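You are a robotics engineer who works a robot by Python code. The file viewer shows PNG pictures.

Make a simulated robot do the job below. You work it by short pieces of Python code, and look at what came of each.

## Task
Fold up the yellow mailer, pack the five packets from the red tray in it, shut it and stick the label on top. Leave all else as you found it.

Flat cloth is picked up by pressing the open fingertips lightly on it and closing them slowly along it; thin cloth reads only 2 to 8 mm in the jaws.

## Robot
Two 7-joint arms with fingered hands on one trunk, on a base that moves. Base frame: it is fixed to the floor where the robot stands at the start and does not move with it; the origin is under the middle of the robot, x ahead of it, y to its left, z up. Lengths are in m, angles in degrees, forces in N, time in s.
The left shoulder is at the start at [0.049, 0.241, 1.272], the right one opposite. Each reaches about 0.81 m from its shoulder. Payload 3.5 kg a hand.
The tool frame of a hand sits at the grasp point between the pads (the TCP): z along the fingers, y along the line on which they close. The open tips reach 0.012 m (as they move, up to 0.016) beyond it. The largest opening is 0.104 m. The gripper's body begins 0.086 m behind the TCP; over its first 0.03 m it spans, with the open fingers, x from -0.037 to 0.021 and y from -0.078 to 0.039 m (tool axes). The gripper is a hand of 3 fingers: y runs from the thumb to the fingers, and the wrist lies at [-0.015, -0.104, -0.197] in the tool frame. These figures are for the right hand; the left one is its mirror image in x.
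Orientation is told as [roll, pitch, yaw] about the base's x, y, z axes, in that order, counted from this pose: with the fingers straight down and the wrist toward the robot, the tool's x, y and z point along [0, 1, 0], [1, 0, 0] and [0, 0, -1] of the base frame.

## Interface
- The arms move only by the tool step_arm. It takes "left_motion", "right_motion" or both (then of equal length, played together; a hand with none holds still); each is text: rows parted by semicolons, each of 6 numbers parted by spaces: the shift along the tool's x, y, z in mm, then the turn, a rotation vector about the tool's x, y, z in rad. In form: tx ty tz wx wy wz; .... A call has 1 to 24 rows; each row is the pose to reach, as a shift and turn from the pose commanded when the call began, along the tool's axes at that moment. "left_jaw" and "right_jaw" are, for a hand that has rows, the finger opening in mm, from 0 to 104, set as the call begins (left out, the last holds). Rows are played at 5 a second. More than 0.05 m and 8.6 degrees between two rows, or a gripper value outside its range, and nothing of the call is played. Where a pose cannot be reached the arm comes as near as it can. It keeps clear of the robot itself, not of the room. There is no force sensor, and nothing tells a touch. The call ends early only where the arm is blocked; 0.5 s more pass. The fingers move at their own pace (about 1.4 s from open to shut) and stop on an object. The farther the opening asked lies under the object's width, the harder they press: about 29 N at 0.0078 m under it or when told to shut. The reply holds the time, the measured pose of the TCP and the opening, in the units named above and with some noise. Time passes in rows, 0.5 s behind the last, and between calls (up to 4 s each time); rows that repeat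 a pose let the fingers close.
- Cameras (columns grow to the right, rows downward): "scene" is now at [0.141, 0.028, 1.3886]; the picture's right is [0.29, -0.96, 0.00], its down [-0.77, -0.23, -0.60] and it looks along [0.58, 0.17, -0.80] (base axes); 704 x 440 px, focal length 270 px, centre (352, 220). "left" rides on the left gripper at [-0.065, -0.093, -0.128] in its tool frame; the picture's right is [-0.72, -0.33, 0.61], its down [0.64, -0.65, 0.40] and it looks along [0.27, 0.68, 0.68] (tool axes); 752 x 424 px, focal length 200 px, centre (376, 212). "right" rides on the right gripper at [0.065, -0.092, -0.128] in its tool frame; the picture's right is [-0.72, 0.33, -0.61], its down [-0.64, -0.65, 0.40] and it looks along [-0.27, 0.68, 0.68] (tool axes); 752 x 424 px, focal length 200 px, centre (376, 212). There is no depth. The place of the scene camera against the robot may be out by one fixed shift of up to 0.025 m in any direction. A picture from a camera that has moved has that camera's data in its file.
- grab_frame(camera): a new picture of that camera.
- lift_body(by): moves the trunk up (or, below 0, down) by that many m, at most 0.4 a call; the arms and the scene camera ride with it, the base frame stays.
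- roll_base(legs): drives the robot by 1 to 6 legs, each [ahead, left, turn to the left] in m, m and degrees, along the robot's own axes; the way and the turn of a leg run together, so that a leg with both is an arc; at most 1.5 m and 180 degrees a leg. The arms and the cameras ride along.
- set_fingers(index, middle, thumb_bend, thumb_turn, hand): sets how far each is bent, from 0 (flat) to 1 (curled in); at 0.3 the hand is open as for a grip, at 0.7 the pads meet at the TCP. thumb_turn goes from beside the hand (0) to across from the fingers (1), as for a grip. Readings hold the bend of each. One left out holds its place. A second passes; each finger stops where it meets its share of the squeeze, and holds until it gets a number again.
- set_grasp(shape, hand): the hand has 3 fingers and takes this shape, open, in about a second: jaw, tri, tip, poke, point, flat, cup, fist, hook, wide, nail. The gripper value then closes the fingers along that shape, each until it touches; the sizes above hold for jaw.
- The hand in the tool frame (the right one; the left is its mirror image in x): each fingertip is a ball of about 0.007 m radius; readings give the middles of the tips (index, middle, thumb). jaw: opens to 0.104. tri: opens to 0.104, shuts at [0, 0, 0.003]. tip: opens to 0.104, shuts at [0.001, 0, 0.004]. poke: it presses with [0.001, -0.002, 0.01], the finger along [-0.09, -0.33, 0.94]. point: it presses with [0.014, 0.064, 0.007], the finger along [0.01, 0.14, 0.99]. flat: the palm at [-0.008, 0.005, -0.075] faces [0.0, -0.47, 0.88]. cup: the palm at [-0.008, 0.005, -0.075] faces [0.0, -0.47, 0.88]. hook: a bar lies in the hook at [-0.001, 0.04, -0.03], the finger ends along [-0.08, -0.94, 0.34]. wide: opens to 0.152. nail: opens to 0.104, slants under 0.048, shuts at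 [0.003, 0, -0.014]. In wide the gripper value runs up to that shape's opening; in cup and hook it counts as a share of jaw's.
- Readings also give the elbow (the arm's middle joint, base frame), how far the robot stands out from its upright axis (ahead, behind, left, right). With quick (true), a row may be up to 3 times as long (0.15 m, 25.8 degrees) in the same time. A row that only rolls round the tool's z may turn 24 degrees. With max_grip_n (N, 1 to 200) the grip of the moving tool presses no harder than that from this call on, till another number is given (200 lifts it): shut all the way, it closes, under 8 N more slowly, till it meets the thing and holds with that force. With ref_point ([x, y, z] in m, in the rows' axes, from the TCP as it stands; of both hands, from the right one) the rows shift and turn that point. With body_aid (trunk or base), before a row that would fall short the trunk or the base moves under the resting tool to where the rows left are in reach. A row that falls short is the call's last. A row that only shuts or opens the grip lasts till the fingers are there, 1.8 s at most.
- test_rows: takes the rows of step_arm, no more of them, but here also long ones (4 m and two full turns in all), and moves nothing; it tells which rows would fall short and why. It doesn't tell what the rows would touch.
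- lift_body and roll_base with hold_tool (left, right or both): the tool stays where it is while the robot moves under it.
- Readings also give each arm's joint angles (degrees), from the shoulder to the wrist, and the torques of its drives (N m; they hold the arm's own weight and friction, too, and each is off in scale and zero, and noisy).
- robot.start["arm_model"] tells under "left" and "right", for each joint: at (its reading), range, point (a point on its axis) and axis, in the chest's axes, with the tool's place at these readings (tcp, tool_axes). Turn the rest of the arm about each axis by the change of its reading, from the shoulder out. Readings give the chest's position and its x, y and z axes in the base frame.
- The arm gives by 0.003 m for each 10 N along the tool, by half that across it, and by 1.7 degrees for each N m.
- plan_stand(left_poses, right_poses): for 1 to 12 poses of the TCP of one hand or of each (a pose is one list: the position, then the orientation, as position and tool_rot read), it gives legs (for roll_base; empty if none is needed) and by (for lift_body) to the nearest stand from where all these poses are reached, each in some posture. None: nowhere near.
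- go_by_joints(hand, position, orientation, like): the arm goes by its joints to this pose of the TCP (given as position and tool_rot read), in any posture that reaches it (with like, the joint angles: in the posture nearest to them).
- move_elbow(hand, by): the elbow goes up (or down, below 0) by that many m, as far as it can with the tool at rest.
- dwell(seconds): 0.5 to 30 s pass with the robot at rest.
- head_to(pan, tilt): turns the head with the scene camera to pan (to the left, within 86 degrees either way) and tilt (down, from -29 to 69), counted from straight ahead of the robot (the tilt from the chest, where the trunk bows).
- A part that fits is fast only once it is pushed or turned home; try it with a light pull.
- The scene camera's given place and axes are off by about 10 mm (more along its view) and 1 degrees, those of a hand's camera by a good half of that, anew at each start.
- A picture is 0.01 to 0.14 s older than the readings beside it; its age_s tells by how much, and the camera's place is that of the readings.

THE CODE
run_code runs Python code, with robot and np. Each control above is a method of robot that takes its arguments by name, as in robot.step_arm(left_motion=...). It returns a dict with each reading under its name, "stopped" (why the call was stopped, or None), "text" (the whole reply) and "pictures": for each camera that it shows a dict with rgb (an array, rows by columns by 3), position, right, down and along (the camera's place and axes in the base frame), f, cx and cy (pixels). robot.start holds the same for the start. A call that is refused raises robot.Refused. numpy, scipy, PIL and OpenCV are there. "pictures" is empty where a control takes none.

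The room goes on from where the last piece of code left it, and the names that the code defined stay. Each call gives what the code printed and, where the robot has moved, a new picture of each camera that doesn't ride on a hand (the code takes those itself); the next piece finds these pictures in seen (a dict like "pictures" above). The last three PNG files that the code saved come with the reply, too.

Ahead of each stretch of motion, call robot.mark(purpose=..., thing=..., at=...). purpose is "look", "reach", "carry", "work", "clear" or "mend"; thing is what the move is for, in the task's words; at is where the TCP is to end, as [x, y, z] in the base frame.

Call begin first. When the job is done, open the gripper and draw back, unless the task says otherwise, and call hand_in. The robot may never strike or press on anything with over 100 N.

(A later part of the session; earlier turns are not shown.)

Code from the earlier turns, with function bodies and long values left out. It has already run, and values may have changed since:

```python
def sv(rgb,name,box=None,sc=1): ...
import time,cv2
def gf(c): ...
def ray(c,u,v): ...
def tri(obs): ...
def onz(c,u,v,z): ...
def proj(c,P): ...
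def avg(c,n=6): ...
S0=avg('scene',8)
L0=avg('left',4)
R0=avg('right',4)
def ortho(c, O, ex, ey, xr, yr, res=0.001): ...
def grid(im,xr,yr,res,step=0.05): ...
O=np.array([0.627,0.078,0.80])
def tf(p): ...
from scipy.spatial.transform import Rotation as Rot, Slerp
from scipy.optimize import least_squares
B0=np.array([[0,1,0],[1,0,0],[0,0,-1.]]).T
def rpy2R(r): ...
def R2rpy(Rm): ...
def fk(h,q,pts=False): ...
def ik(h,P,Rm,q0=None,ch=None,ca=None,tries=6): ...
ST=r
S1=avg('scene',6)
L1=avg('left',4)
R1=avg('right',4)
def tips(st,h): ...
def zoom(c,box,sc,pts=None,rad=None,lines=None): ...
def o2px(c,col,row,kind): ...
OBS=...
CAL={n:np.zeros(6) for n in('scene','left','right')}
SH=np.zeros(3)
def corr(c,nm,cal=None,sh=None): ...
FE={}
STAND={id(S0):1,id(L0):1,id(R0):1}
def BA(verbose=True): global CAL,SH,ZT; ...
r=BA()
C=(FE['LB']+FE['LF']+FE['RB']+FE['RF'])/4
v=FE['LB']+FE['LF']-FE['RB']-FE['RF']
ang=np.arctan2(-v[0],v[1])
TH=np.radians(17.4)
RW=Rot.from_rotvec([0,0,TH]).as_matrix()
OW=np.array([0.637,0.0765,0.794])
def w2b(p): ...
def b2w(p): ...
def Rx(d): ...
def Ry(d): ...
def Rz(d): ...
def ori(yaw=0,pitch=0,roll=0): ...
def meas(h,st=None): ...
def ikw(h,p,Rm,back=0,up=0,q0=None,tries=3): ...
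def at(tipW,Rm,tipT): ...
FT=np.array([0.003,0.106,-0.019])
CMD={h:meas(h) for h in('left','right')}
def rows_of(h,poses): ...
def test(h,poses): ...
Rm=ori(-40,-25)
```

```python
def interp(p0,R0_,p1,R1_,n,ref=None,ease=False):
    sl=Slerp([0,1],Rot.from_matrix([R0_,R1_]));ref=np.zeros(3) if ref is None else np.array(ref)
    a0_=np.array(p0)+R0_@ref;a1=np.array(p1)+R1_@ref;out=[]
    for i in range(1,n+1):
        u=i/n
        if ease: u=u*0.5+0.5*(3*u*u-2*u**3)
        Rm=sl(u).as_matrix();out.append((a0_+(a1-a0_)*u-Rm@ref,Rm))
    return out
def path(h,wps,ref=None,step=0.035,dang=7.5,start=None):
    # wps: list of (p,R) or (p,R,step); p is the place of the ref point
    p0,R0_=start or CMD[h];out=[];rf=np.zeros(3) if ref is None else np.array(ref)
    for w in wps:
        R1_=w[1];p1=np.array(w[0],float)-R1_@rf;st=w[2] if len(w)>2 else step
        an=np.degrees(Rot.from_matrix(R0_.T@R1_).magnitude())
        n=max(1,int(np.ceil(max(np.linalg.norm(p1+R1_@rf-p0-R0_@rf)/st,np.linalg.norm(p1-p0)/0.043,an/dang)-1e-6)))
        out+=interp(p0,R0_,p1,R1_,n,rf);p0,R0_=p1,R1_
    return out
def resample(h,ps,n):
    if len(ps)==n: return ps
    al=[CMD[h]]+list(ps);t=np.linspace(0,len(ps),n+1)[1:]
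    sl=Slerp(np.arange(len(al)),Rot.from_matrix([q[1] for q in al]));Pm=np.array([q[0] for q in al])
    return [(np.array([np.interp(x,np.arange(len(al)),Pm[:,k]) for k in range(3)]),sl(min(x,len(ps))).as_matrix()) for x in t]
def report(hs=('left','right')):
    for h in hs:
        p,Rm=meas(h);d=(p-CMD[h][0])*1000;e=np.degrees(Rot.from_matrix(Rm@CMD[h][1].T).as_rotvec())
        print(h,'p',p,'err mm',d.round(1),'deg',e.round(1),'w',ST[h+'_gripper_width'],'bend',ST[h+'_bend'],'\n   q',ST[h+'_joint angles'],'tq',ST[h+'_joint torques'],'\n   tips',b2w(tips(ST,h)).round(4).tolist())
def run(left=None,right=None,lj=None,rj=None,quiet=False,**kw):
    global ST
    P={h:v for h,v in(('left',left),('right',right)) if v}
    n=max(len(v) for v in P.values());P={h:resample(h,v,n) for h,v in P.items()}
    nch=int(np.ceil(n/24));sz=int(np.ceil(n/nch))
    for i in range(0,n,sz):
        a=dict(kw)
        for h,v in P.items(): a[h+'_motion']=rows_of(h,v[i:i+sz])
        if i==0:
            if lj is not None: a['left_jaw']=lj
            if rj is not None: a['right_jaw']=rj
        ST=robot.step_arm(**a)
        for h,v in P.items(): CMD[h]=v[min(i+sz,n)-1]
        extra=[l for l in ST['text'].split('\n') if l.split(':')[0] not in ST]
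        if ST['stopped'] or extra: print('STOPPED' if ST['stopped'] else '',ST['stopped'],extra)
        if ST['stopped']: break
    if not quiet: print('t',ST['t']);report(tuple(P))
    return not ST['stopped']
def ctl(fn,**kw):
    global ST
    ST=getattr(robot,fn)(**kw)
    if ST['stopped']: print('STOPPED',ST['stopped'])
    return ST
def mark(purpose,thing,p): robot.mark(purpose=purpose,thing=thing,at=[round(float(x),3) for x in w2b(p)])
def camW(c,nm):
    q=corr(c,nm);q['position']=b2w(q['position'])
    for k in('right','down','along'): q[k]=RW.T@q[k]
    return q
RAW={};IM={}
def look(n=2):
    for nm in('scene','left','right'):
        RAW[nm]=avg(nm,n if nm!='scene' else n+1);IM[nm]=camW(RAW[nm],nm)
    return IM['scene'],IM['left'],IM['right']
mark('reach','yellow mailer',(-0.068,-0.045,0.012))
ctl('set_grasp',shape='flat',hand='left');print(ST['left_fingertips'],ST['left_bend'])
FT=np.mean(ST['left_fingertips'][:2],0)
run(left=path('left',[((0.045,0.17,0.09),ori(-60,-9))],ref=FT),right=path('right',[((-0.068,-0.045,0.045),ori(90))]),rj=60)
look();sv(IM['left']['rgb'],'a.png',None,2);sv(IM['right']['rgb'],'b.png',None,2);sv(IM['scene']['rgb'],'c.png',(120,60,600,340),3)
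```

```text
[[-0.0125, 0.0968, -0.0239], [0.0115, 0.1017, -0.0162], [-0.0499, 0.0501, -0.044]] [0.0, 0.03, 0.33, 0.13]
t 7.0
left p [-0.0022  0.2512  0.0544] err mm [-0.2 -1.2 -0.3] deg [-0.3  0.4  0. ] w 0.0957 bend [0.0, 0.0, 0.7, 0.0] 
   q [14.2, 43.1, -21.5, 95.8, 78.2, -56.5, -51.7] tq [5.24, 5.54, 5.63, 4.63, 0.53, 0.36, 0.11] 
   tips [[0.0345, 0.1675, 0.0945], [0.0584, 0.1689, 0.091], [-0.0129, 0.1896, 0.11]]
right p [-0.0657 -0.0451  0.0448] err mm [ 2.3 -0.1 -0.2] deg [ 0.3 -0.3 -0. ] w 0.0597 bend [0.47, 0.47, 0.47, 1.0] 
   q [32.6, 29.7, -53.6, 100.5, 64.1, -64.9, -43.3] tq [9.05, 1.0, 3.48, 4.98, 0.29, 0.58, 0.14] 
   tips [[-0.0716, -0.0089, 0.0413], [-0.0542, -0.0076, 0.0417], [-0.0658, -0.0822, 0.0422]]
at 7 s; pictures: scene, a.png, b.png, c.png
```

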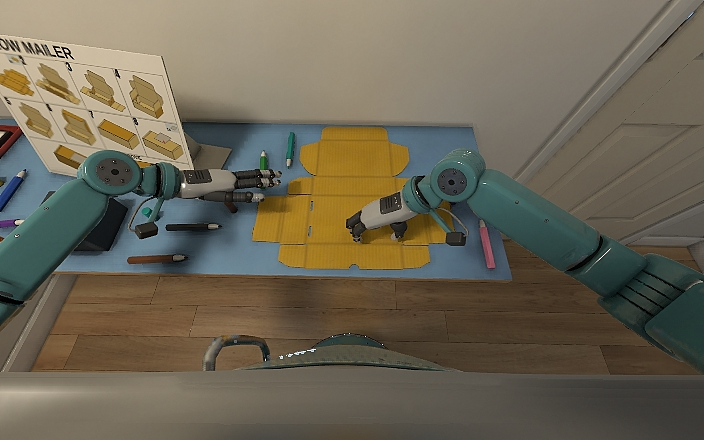

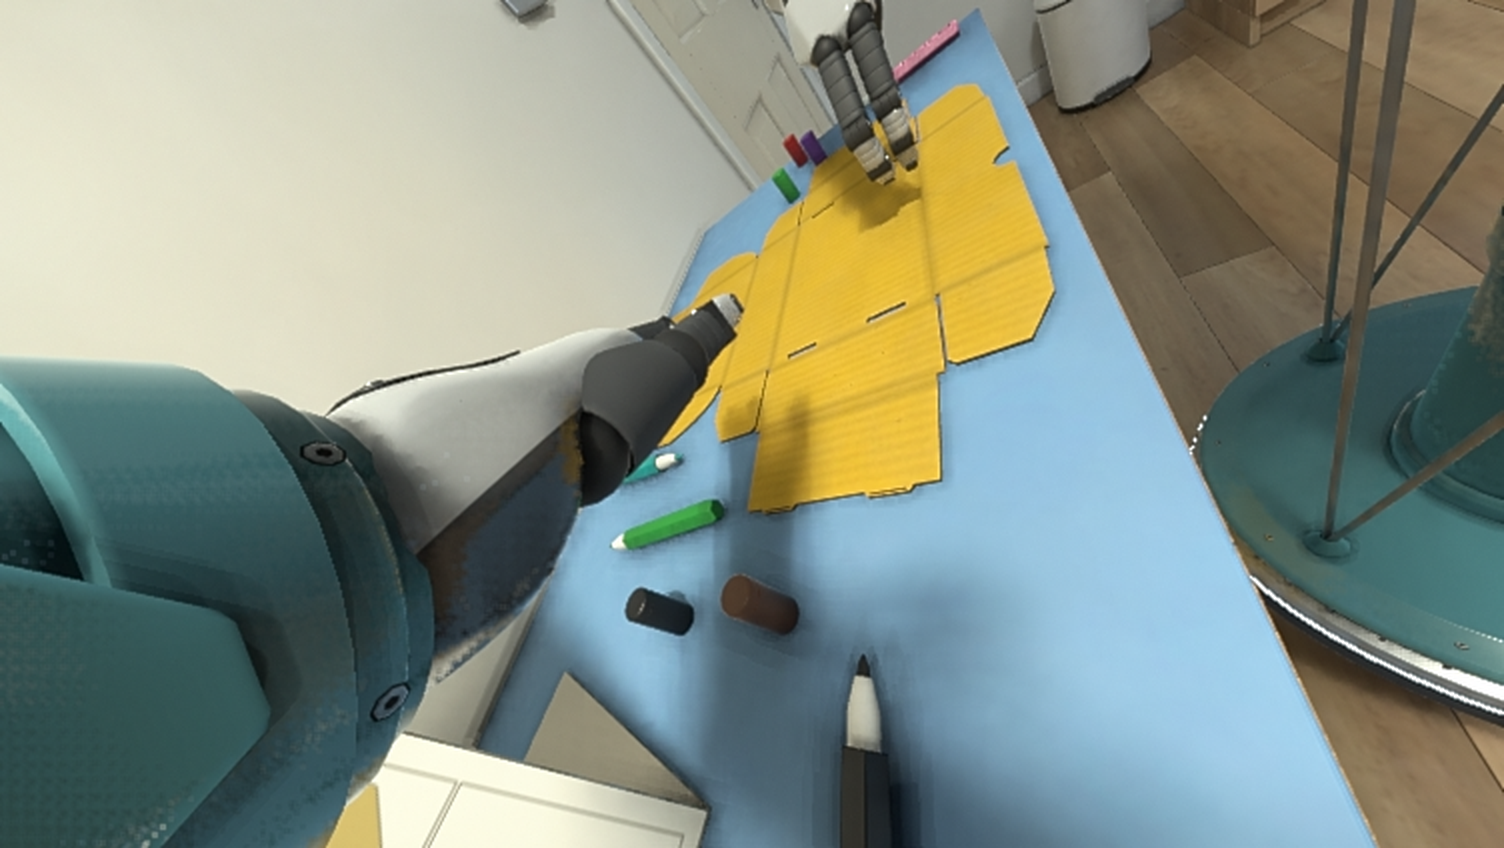

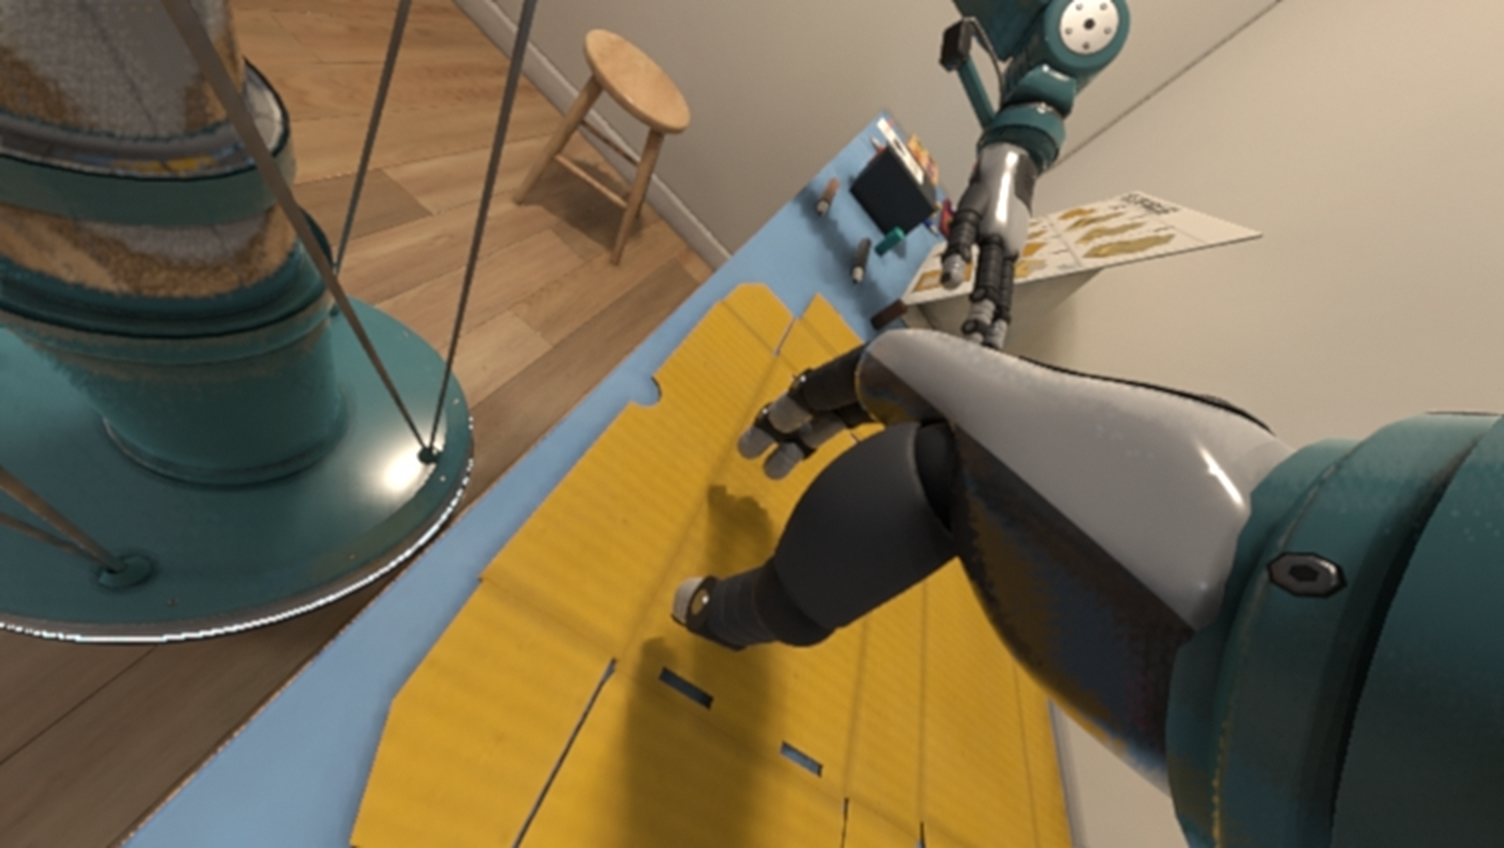

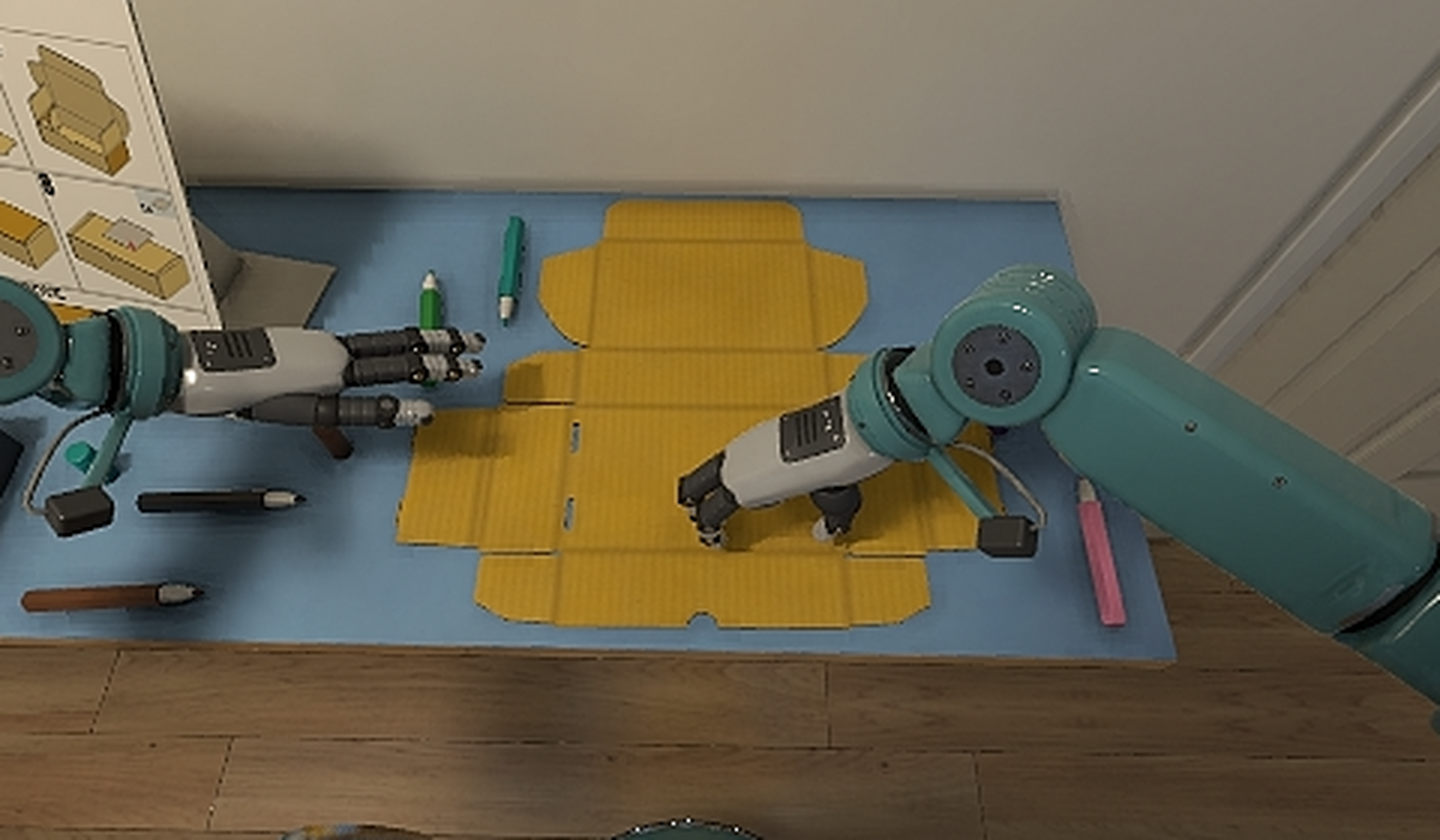

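```python
HX=0.0645;HY=0.108;HW=0.059
def mir(l): return [(x,-y) for x,y in l]
notch=[(-0.123+0.0108*np.sin(t),0.0108*np.cos(t)) for t in np.linspace(0,np.pi,9)]
tuckL=[(0.2477,0.093),(0.280,0.093),(0.290,0.090),(0.296,0.084),(0.299,0.074)]
PAN={'base':[(-HX,-HY),(-HX,HY),(HX,HY),(HX,-HY)],
'F':[(-HX,0.1065),(-0.123,0.1065)]+notch+[(-0.123,-0.1065),(-HX,-0.1065)],
'B':[(HX,0.1065),(0.1237,0.1065),(0.1237,-0.1065),(HX,-0.1065)],
'lid':[(0.1237,0.0975),(0.2477,0.0975),(0.2477,-0.0975),(0.1237,-0.0975)],'T':tuckL+mir(tuckL)[::-1],
'DL':[(0.1253,0.0975),(0.127,0.1063),(0.1345,0.1163),(0.1525,0.1303),(0.179,0.1475),(0.2245,0.1475),(0.2405,0.0975)],
'EBL':[(0.068,0.1065),(0.068,0.164),(0.071,0.167),(0.105,0.167),(0.1185,0.1415),(0.1205,0.1065)],
'OL':[(-0.066,HY),(-0.066,0.168),(0.066,0.168),(0.066,HY)],'SL':[(-0.0615,0.168),(-0.0615,0.1747),(0.0615,0.1747),(0.0615,0.168)],
'IL':[(-0.0615,0.1747),(-0.059,0.2327),(-0.046,0.2327),(-0.045,0.2355),(-0.023,0.2355),(-0.022,0.2327),(0.022,0.2327),(0.023,0.2355),(0.045,0.2355),(0.046,0.2327),(0.059,0.2327),(0.0615,0.1747)]}
PAN['EFL']=[(-x,y) for x,y in PAN['EBL']]
for k in('DL','EBL','EFL','OL','SL','IL'): PAN[k[:-1]+'R']=mir(PAN[k])
SLOTS=[[(sx*0.034+dx,sy*0.1029+dy) for dx,dy in((-.0135,-.0022),(-.0135,.0022),(.0135,.0022),(.0135,-.0022))] for sx in(1,-1) for sy in(1,-1)]
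HINGE={'F':('base',(-HX,0),(0,1,0)),'B':('base',(HX,0),(0,-1,0)),'lid':('B',(0.1237,0),(0,-1,0)),'T':('lid',(0.2477,0),(0,-1,0))}
for sfx,sg in(('L',1),('R',-1)):
    for k,par,y in(('D','lid',0.0975),('EB','B',0.1055),('EF','F',0.1055),('O','base',HY),('S','O'+sfx,0.168),('I','S'+sfx,0.1747)): HINGE[k+sfx]=(par,(0,sg*y),(sg,0,0))
BOX=dict(x=0,y=0,z=0.0,yaw=0,tilt=0)
def panelT(k,A):
    if k=='base':
        Rm=Ry(-A.get('tilt',0))@Rz(A['yaw']);t=np.array([A['x'],A['y'],A['z']]);pv=np.array([-0.139,0,0]);return Rm,pv+Ry(-A.get('tilt',0))@(t-pv)
    par,p,ax=HINGE[k];Rp,tp=panelT(par,A);Rm=Rot.from_rotvec(np.array(ax)*np.radians(A.get(k,0))).as_matrix();p=np.r_[p,0]
    return Rp@Rm,tp+Rp@(p-Rm@p)
def ppt(k,xy,A,dz=0):
    Rm,t=panelT(k,A);return t+Rm@np.r_[xy,dz]
def wire(A):
    out=[[ppt(k,p,A) for p in v+v[:1]] for k,v in PAN.items()]
    return out+[[ppt('base',p,A) for p in v+v[:1]] for v in SLOTS]
FEAT={'LB':(.034,.1029),'LF':(-.034,.1029),'RB':(.034,-.1029),'RF':(-.034,-.1029),'LIB':(.059,.2327),'LIF':(-.059,.2327),'RIF':(-.059,-.2327),'N':(-.1122,0),'LD':(.2245,.1475),'RD':(.2245,-.1475),'BE':(.105,.167),'FEL':(-.105,.167),'FER':(-.105,-.167),'BER':(.105,-.167)}
def yel(im):
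    im=im.astype(float);return np.clip(((im[...,0]-im[...,2])/(im[...,0]+im[...,2]+10)+0.2)/0.75,0,1).astype('float32')
def findfeat(raw,nm,f,half=0.02,sr=0.012,res=0.0004):
    c=camW(raw,nm);x,y=FEAT[f];z=ZT-OW[2]
    xr=(x-half-sr,x+half+sr-1e-7);yr=(y-half-sr,y+half+sr-1e-7)
    im=yel(ortho(c,(0,0,z),(1,0,0),(0,1,0),(xr[0]+1e-6,xr[1]),(yr[0]+1e-6,yr[1]),res))
    n=int(round(2*half/res));m=np.zeros((n,n),'uint8')
    for col,ls in((255,PAN.values()),(0,SLOTS)):
        for v in ls: cv2.fillPoly(m,[np.round(np.array([((y+half-b)/res,(x+half-a_)/res) for a_,b in v])*16).astype('int32')],col,cv2.LINE_AA,4)
    m=cv2.GaussianBlur(m.astype('float32')/255,(0,0),2)
    sc=cv2.matchTemplate(im,m,cv2.TM_CCOEFF_NORMED);_,mx,_,(j,i)=cv2.minMaxLoc(sc)
    P=np.array([x+sr-i*res,y+sr-j*res,z]);return proj(c,P),mx,(P[:2]-[x,y])*1000
S2,L2,R2=RAW['scene'],RAW['left'],RAW['right'];ST2=ST
OBS0=[o for o in OBS if not isinstance(o[2],str)];OBS=list(OBS0)
for raw_,nm,fs in((S0,'scene','LB LF RB RF LIB LIF N LD RD BE FEL BER'),(L0,'left','LB LF RB RF RIF N FEL FER BE'),(R0,'right','LB LF RB RF LIB LIF N LD BE FEL FER RIF'),(S1,'scene','LB LF RB RF LIB LIF RIF N LD BE FEL FER'),(L1,'left','LB LF RB RF LIB LIF N LD BE FEL'),(R1,'right','LB LF RB RF LIB LD RD BE BER'),(S2,'scene','LB LF LIF N LD RD FEL FER'),(L2,'left','LB LF LIB LIF N FEL FER'),(R2,'right','RB RF N FER FEL')):
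    o=[]
    for f in fs.split():
        uv,mx,d=findfeat(raw_,nm,f);o.append('%s %.2f %s'%(f,mx,d.round(1)))
        if mx>0.55: OBS.append((raw_,nm,f,uv,0.5))
    print(nm,o)
r=BA()
for n,P in FE.items(): print(n,((b2w(P)[:2]-FEAT[n])*1000).round(1))
```

```text
scene ['LB 0.82 [ 4.4 -2.4]', 'LF 0.86 [ 3.2 -2. ]', 'RB 0.86 [ 4. -4.]', 'RF 0.87 [ 3.2 -4. ]', 'LIB 0.97 [ 6.  -2.4]', 'LIF 0.98 [ 2.8 -2.8]', 'N 0.98 [ 2.8 -2.4]', 'LD 0.96 [ 9.6 -3.2]', 'RD 0.96 [10.8 -6.4]', 'BE 0.97 [ 7.2 -2.8]', 'FEL 0.98 [ 2.8 -2. ]', 'BER 0.97 [ 8.  -5.6]']
left ['LB 0.87 [ 1.6 -0.4]', 'LF 0.90 [ 1.2 -0.4]', 'RB 0.82 [ 0.8 -1.2]', 'RF 0.84 [ 0.8 -1.2]', 'RIF 0.96 [ 3.6 -2.8]', 'N 0.98 [ 2.4 -0.8]', 'FEL 0.99 [ 1.6 -1.2]', 'FER 0.99 [ 3.6 -3.2]', 'BE 0.96 [ 4.4 -2.4]']
right ['LB 0.96 [ 4.  -3.6]', 'LF 0.97 [ 3.2 -4. ]', 'RB 0.90 [ 4.8 -5.2]', 'RF 0.92 [ 3.6 -5.2]', 'LIB 0.99 [ 5.6 -3.2]', 'LIF 0.98 [ 4. -4.]', 'N 0.99 [ 3.2 -4.8]', 'LD 0.97 [ 8.8 -2.8]', 'BE 0.98 [ 6.4 -3.2]', 'FEL 1.00 [ 3.6 -4. ]', 'FER 0.99 [ 3.2 -4.8]', 'RIF 0.98 [ 4. -4.]']
scene ['LB 0.90 [-0.4  0.4]', 'LF 0.91 [-1.2  0.8]', 'RB 0.90 [ 0.  -1.2]', 'RF 0.92 [-0.4 -1.2]', 'LIB 0.98 [0.8 0.4]', 'LIF 0.99 [-0.4  0.4]', 'RIF 0.99 [-0.4 -1.6]', 'N 0.99 [-1.2  0. ]', 'LD 0.98 [4.4 0.4]', 'BE 0.98 [2.  0.4]', 'FEL 0.99 [-1.6  0.8]', 'FER 0.99 [-1.2 -1.2]']
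left ['LB 0.96 [0.4 0.8]', 'LF 0.98 [0.  1.2]', 'RB 0.93 [ 0.  -0.4]', 'RF 0.92 [-0.4 -0.4]', 'LIB 0.98 [ 1.2 -0.4]', 'LIF 0.99 [0.4 0. ]', 'N 1.00 [0.  0.8]', 'LD 0.97 [3.2 0. ]', 'BE 0.98 [2. 0.]', 'FEL 1.00 [-0.4  0.8]']
right ['LB 0.99 [1.6 0.8]', 'LF 0.98 [1.2 0.8]', 'RB 0.97 [ 2.  -1.2]', 'RF 0.97 [ 0.8 -0.8]', 'LIB 1.00 [1.6 1.6]', 'LD 0.98 [5.2 2. ]', 'RD 0.97 [ 4.8 -1.2]', 'BE 0.99 [2.8 1.6]', 'BER 0.98 [ 2.4 -1.2]']
scene ['LB 0.90 [-0.4  0.4]', 'LF 0.91 [-1.6  0.4]', 'LIF 0.99 [-0.8  0.4]', 'N 0.99 [-1.2  0. ]', 'LD 0.98 [4.4 0.4]', 'RD 0.98 [ 5.6 -2.4]', 'FEL 0.99 [-1.2  0.4]', 'FER 0.99 [-1.2 -1.2]']
left ['LB 0.86 [-0.4 -3.6]', 'LF 0.89 [ 0.  -3.6]', 'LIB 0.99 [ 2.  -5.2]', 'LIF 1.00 [ 1.2 -4.8]', 'N 0.99 [-0.4 -5.2]', 'FEL 1.00 [ 0.  -4.4]', 'FER 0.96 [-1.2 -7.6]']
right ['RB 0.96 [ 6. 10.]', 'RF 0.93 [3.6 9.6]', 'N 0.99 [ 2. 12.]', 'FER 0.96 [ 2. 10.]', 'FEL 0.90 [-0.8 12. ]']
rms 0.905319510886039 z 0.8002878430516728 +- 0.0011279514981659925 [ 0.0015 -0.0022  0.    ]
{'scene': array([-0.0005, -0.0038,  0.0068, -0.0006,  0.0129, -0.0031]), 'left': array([-0.0012,  0.002 , -0.0078,  0.0093, -0.008 , -0.0088]), 'right': array([ 0.0016, -0.0006,  0.0049,  0.0068,  0.0132, -0.0035])} [-0.0058  0.0006 -0.0102]
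BE [-3.9  0.7]
LB [-4.5  1.5]
LD [-3.9  1.1]
LF [-3.7  1.5]
LIB [-4.7 -0.8]
LIF [-3.  -1.5]
N [-2.3  2.7]
RB [-4.1  3.6]
RD [-3.4  3.7]
RF [-3.8  3.6]
RIF [-2.6  6.1]
BER [-4.4  4.7]
FEL [-2.9 -0.1]
FER [-2.7  6.1]
at 7 s; pictures: none, as the robot has not moved
```

```python
def jac(h,q):
    ca=np.array(ST['chest axes']).T;P,Rt=fk(h,q);J=np.zeros((3,7))
    for i in range(7):
        q2=np.array(q,float);q2[i]+=0.1;J[:,i]=RW.T@ca@(fk(h,q2)[0]-P)/np.radians(0.1)
    return J
def force(h,tq0):
    J=jac(h,ST[h+'_joint angles']);return -np.linalg.lstsq(J.T,np.array(ST[h+'_joint torques'])-tq0,rcond=None)[0]
def box_from_FE():
    A_=np.array([FEAT[n] for n in FE]);B_=np.array([b2w(FE[n])[:2] for n in FE])
    f=lambda x:((A_@Rz(x[2])[:2,:2].T*x[3]+x[:2])-B_).ravel()
    return least_squares(f,[0,0,0,1]).x
print(box_from_FE())
run(right=path('right',[((-0.073,-0.045,0.021),ori(90))],step=0.015))
tq0=np.array(ST['right_joint torques'])
for z in(0.018,0.0155):
    run(right=[(np.array([-0.073,-0.045,z]),ori(90))]);print(force('right',tq0))
look();sv(zoom(IM['left'],(380,20,520,140),8),'a.png')
```

```text
[-0.0034  0.0025  0.0173  0.9891]
t 8.0
right p [-0.0713 -0.0447  0.0209] err mm [ 1.7  0.3 -0.1] deg [ 0.3 -0.3 -0.2] w 0.0599 bend [0.47, 0.47, 0.47, 1.0] 
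   q [30.6, 29.2, -54.5, 97.8, 63.1, -62.1, -45.5] tq [8.62, 1.18, 2.6, 5.01, 0.42, 0.26, 0.17] 
   tips [[-0.0771, -0.0085, 0.0174], [-0.0597, -0.0072, 0.0178], [-0.0708, -0.083, 0.0178]]
t 8.5
right p [-0.0718 -0.0454  0.02  ] err mm [ 1.2 -0.4  2. ] deg [ 0.3 -0.3 -0.2] w 0.0599 bend [0.47, 0.47, 0.47, 1.0] 
   q [30.6, 29.1, -54.5, 97.7, 63.0, -62.0, -45.5] tq [6.11, 1.56, 1.65, 3.59, 0.04, 0.2, 0.1] 
   tips [[-0.0775, -0.0092, 0.0165], [-0.0601, -0.0079, 0.0169], [-0.0723, -0.085, 0.0168]]
[-0.0813 -1.2737  6.5065]
t 9.2
right p [-0.0717 -0.045   0.0199] err mm [ 1.3 -0.   4.4] deg [ 0.3 -0.4 -0.2] w 0.0598 bend [0.48, 0.47, 0.47, 1.0] 
   q [30.6, 29.0, -54.5, 97.6, 63.0, -61.9, -45.6] tq [4.98, 1.72, 0.28, 1.72, -0.25, -0.04, -0.05] 
   tips [[-0.0765, -0.0095, 0.0168], [-0.0601, -0.0075, 0.0168], [-0.0723, -0.0846, 0.0167]]
[-1.6251 -3.1353 13.4604]
at 9 s; pictures: scene, a.png
```

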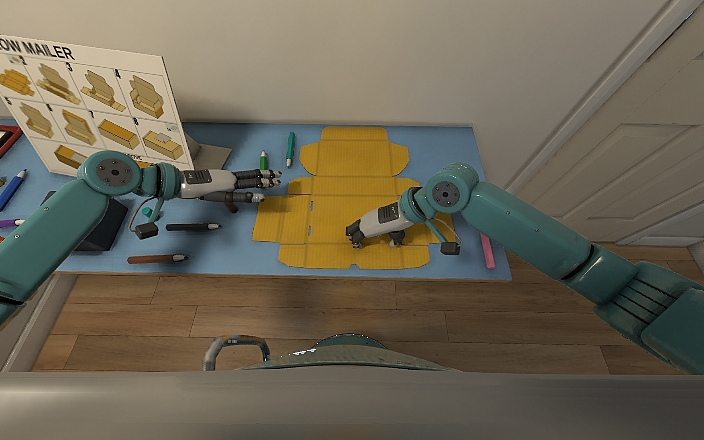

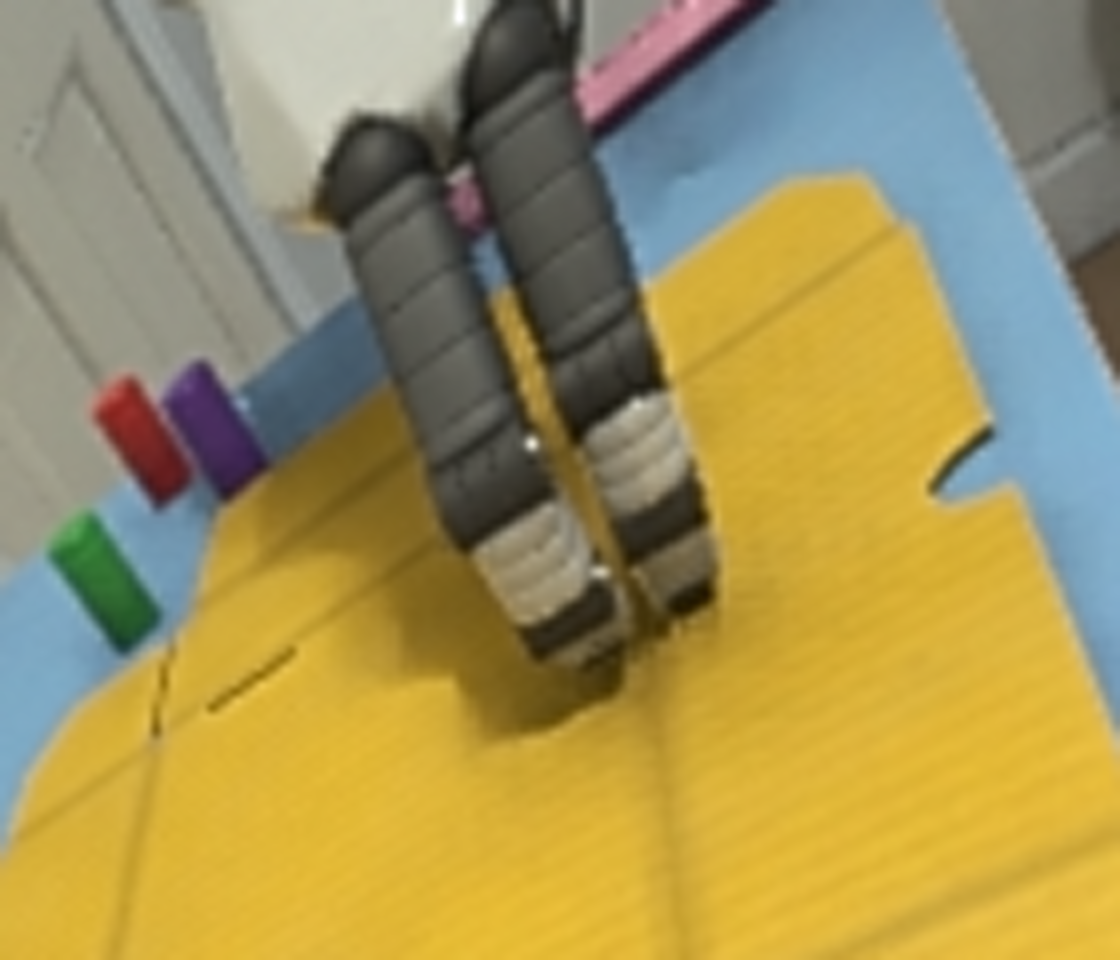

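```python
dW=np.array([-0.0034,0.0025,0.008]);OW=w2b(dW)
for h in CMD: CMD[h]=(CMD[h][0]-dW,CMD[h][1])
print(CMD['right'][0])
mark('work','yellow mailer',(-0.17,-0.037,0.008))
run(right=path('right',[((-0.080,-0.0415,0.0095),ori(90)),((-0.130,-0.0375,0.0095),ori(90))],step=0.012));print(force('right',tq0))
look()
xr=(-0.25,0.3);yr=(-0.35,0.4)
def top(c,z=0,xr=(-0.27,0.25),yr=(-0.35,0.4),res=0.0006): return grid(ortho(c,(0,0,z),(1,0,0),(0,1,0),xr,yr,res),xr,yr,res)
sv(top(IM['scene']),'a.png');sv(IM['left']['rgb'],'b.png',None,2)
```

```text
[-0.0696 -0.0475  0.0075]
t 11.1
right p [-0.1286 -0.0373  0.0119] err mm [1.4 0.2 2.4] deg [ 0.2 -0.2 -0.2] w 0.0566 bend [0.48, 0.48, 0.49, 1.0] 
   q [24.0, 31.8, -56.8, 109.0, 54.7, -61.1, -37.0] tq [4.21, 2.26, 1.1, 3.61, 0.32, -0.24, 0.13] 
   tips [[-0.1333, -0.0018, 0.0087], [-0.1175, -0.0031, 0.0077], [-0.1275, -0.0738, 0.0094]]
[3.5357 0.1798 6.4108]
at 11 s; pictures: scene, a.png, b.png
```

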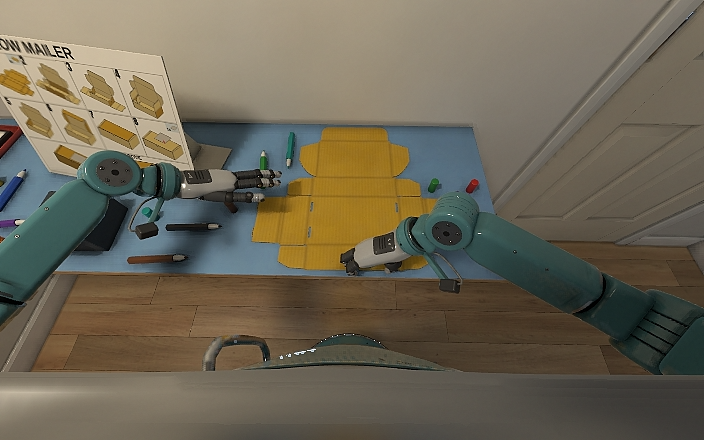

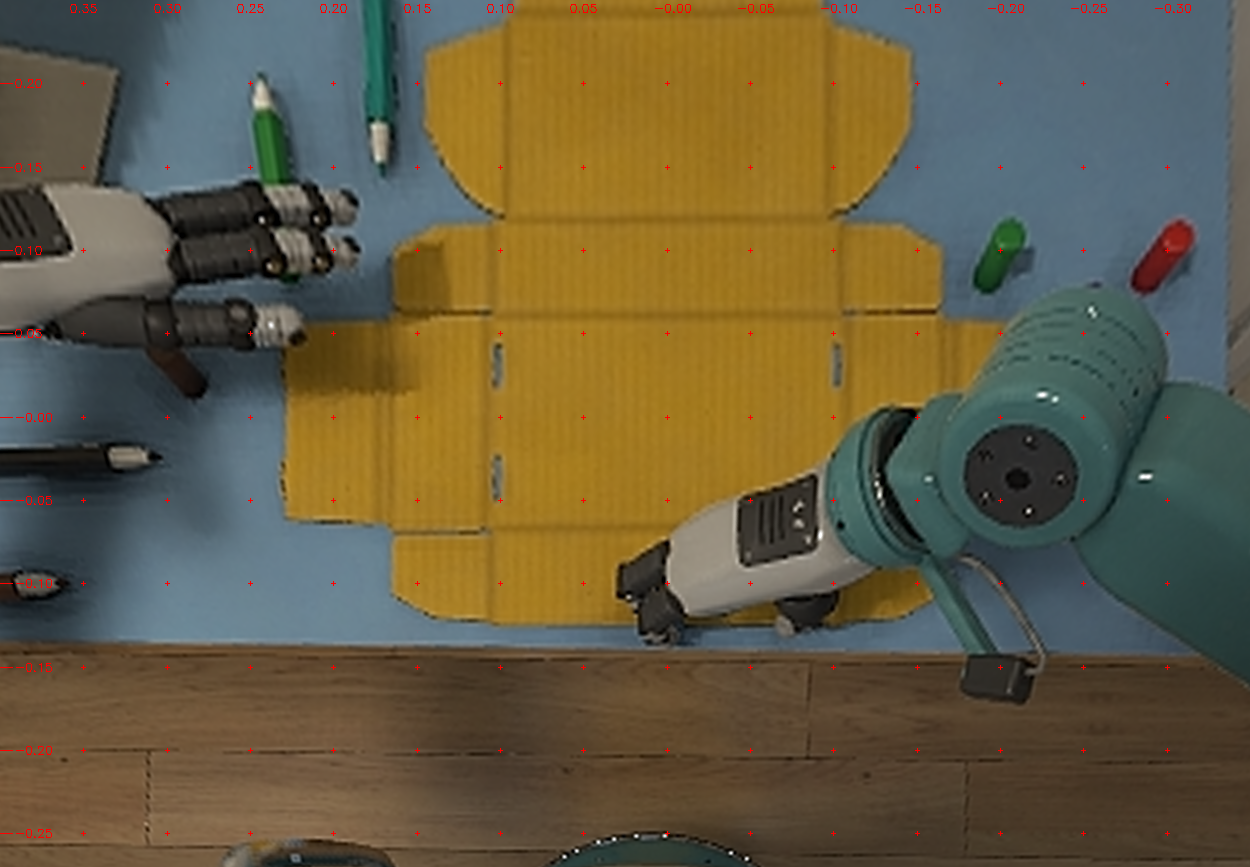

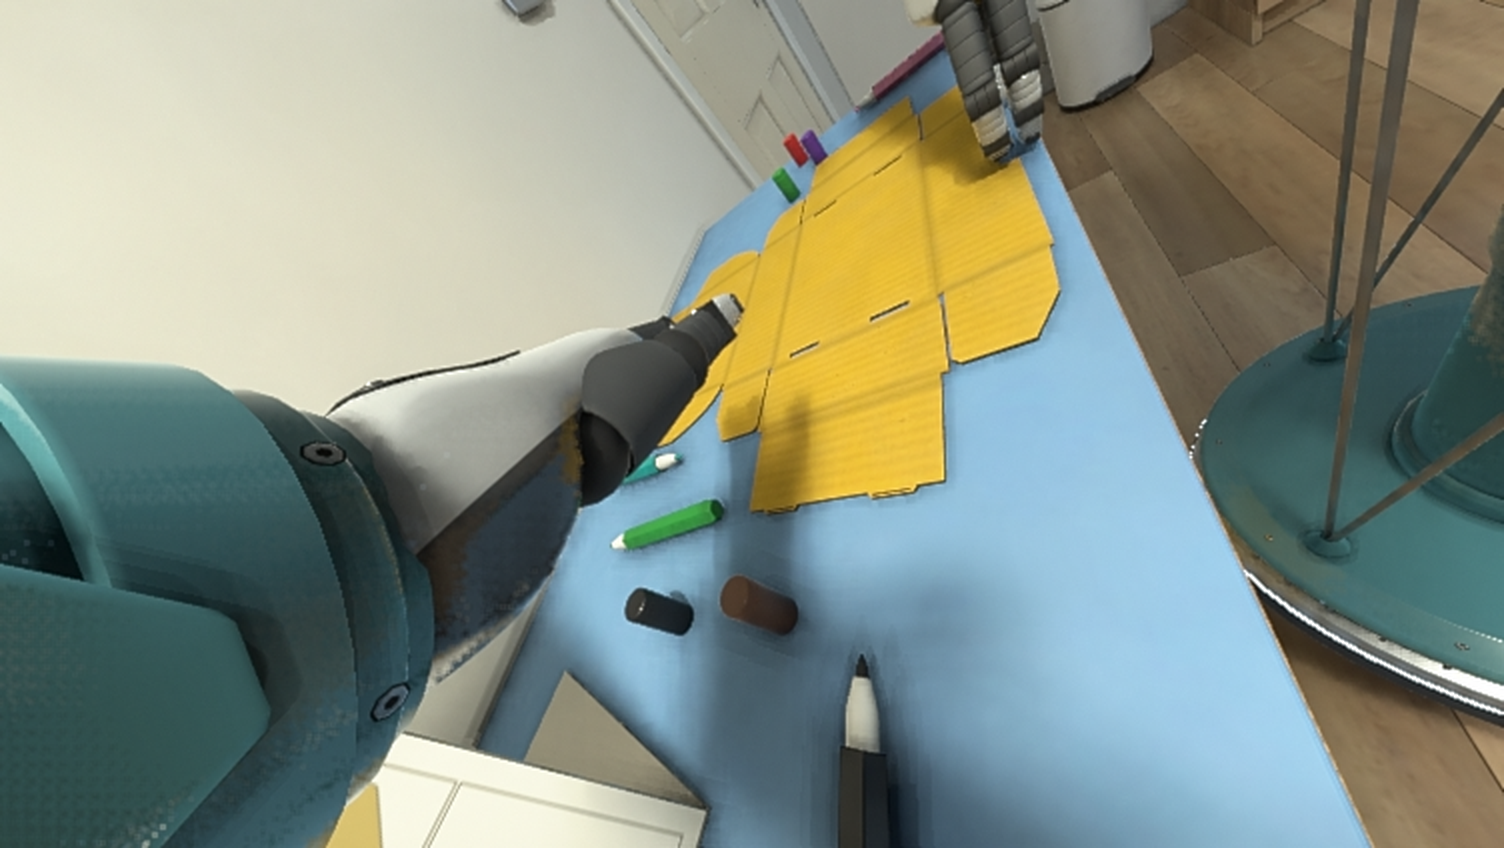

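```python
mark('mend','yellow mailer',(-0.068,-0.017,0.0))
run(right=path('right',[((-0.115,-0.033,0.026),ori(90)),((-0.068,-0.017,0.026),ori(90))],step=0.025),quiet=True)
ctl('set_grasp',shape='wide',hand='right');print(ST['right_fingertips'],ST['right_bend']);report(['right'])
look();sv(zoom(IM['left'],(330,0,560,180),6,b2w(tips(ST,'right')),0.007),'a.png');sv(IM['right']['rgb'],'b.png',None,2)
```

```text
[[0.006, 0.0808, -0.013], [-0.0109, 0.08, -0.0111], [-0.0007, -0.0814, -0.013]] [0.15, 0.18, 0.0, 1.0]
right p [-0.0656 -0.0179  0.029 ] err mm [ 2.4 -0.9  3. ] deg [ 0.1  0.1 -0.2] w 0.1473 bend [0.15, 0.18, 0.0, 1.0] 
   q [32.9, 25.1, -55.6, 98.1, 60.4, -64.7, -40.6] tq [9.3, 0.0, 3.17, 5.13, 0.39, 0.56, 0.08] 
   tips [[-0.0713, 0.0629, 0.0422], [-0.0544, 0.0621, 0.0402], [-0.0651, -0.0993, 0.0419]]
at 13 s; pictures: scene, a.png, b.png
```

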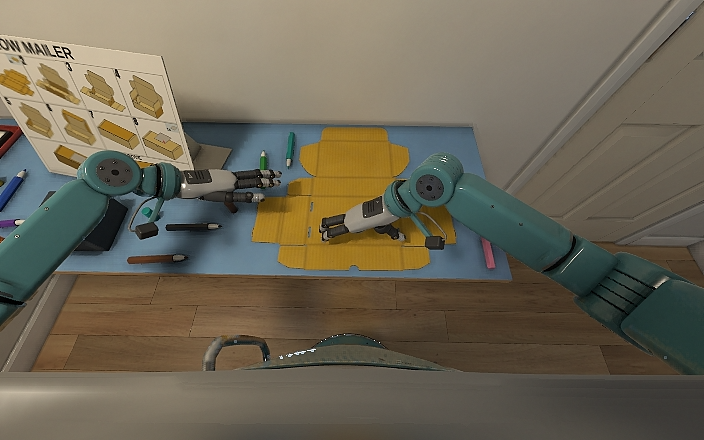

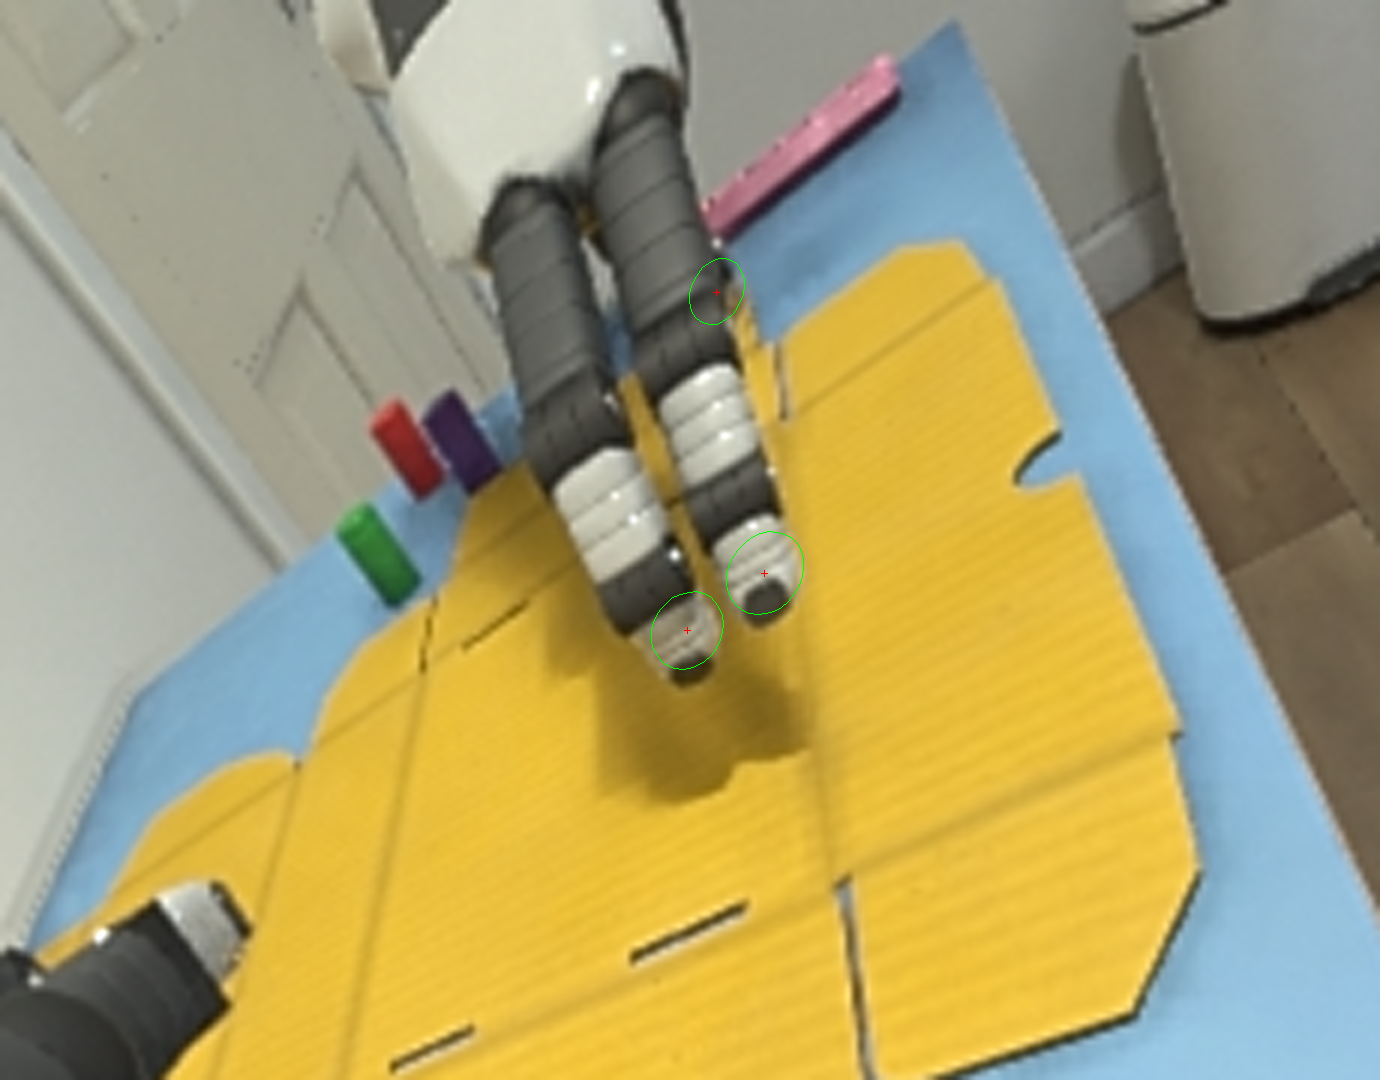

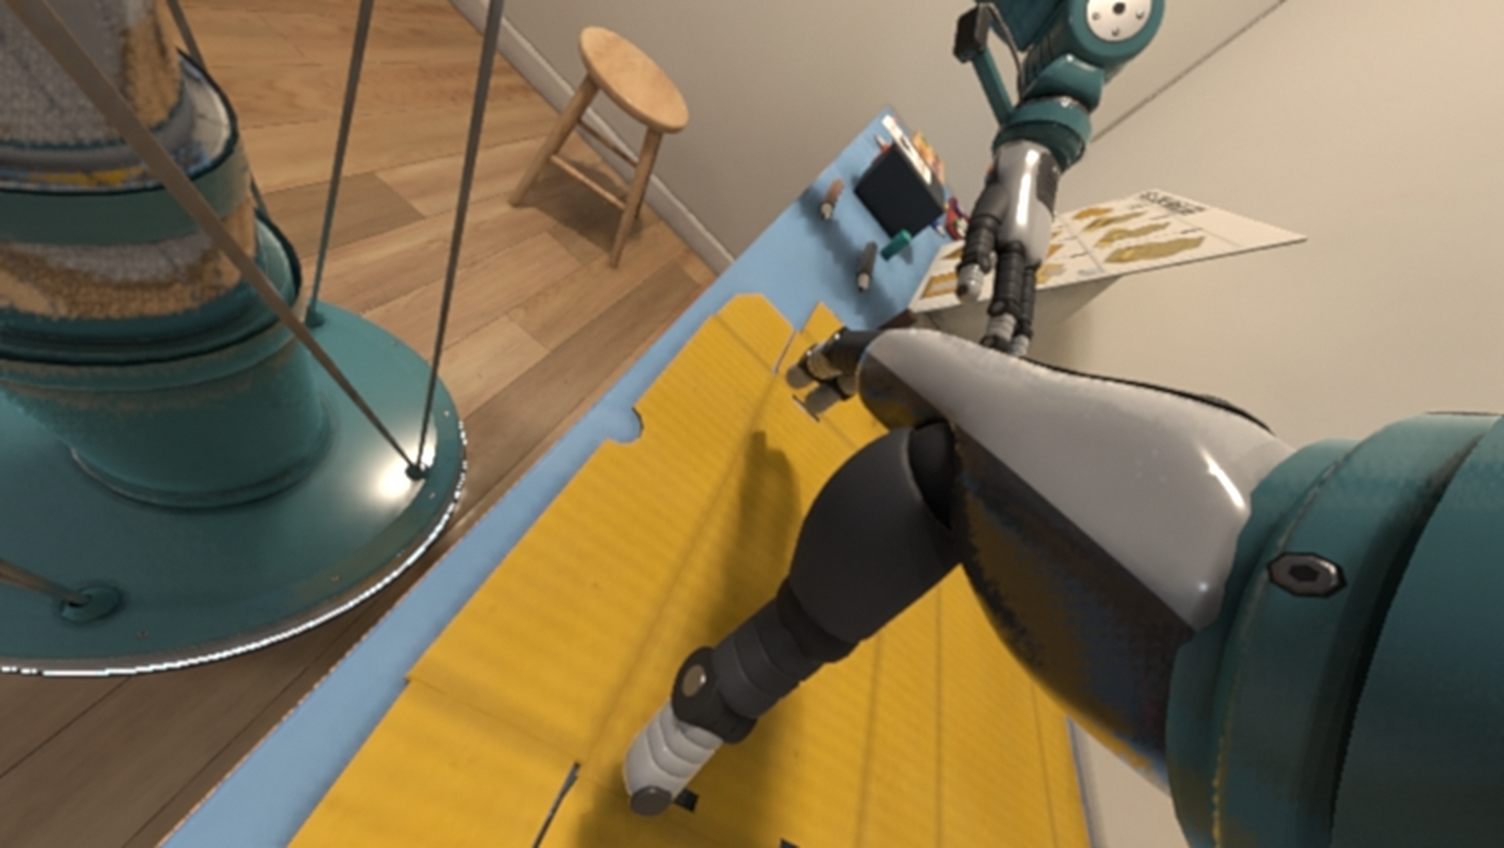

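```python
mark('work','yellow mailer',(-0.168,-0.008,-0.006))
RP=Ry(-5)@ori(90)
run(right=path('right',[((-0.068,-0.017,0.002),RP,0.02),((-0.068,-0.017,-0.004),RP,0.006)]));tq0=np.array(ST['right_joint torques'])
run(right=[(np.array([-0.068,-0.017,-0.008]),RP)]);print(force('right',tq0))
```

```text
t 14.0
right p [-0.0672 -0.0169 -0.0043] err mm [ 0.8  0.1 -0.3] deg [-0.  -0.2 -0.1] w 0.1514 bend [0.14, 0.16, 0.0, 1.0] 
   q [29.4, 25.1, -57.3, 96.4, 54.6, -57.7, -43.8] tq [8.64, -0.57, 2.99, 5.43, 0.28, 0.62, 0.08] 
   tips [[-0.0743, 0.0659, 0.0089], [-0.0579, 0.066, 0.0098], [-0.0687, -0.1015, 0.0109]]
t 14.6
right p [-0.0665 -0.0169 -0.0062] err mm [1.5 0.1 1.8] deg [ 0.3 -0.2 -0.1] w 0.1514 bend [0.14, 0.16, 0.0, 1.0] 
   q [29.2, 24.9, -57.4, 95.7, 54.8, -57.1, -44.4] tq [7.71, 0.64, 2.61, 4.4, 0.21, 0.35, 0.04] 
   tips [[-0.0736, 0.0659, 0.0074], [-0.0563, 0.0655, 0.0094], [-0.0679, -0.1015, 0.0086]]
[0.2754 1.3314 2.2541]
at 15 s; pictures: scene
```

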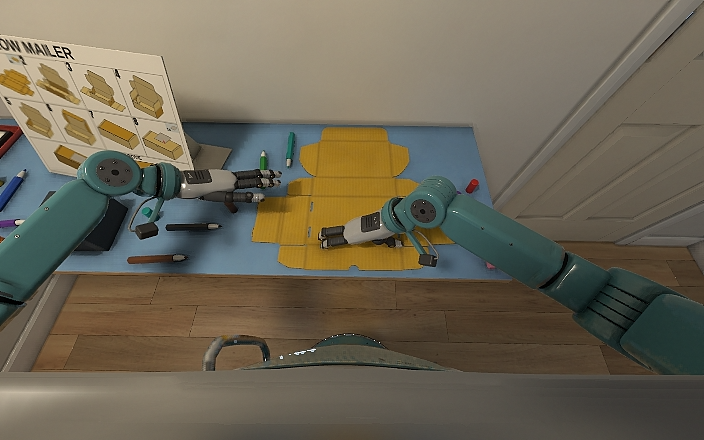

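```python
run(right=path('right',[((-0.078,-0.011,-0.0095),RP),((-0.098,-0.008,-0.0095),RP)],step=0.011));print(force('right',tq0))
look();sv(top(IM['scene']),'a.png');sv(IM['left']['rgb'],'b.png',None,2)
```

```text
t 15.9
right p [-0.0969 -0.0059 -0.0067] err mm [1.1 2.1 2.8] deg [ 0.3 -0.3 -0.1] w 0.1521 bend [0.15, 0.16, 0.0, 1.0] 
   q [25.9, 25.4, -58.6, 101.0, 49.5, -57.2, -39.5] tq [6.05, 0.6, 1.52, 4.69, 0.41, 0.07, 0.08] 
   tips [[-0.1046, 0.0761, 0.008], [-0.0873, 0.0787, 0.008], [-0.0984, -0.0905, 0.0081]]
[3.3331 1.5306 2.4228]
at 16 s; pictures: scene, a.png, b.png
```

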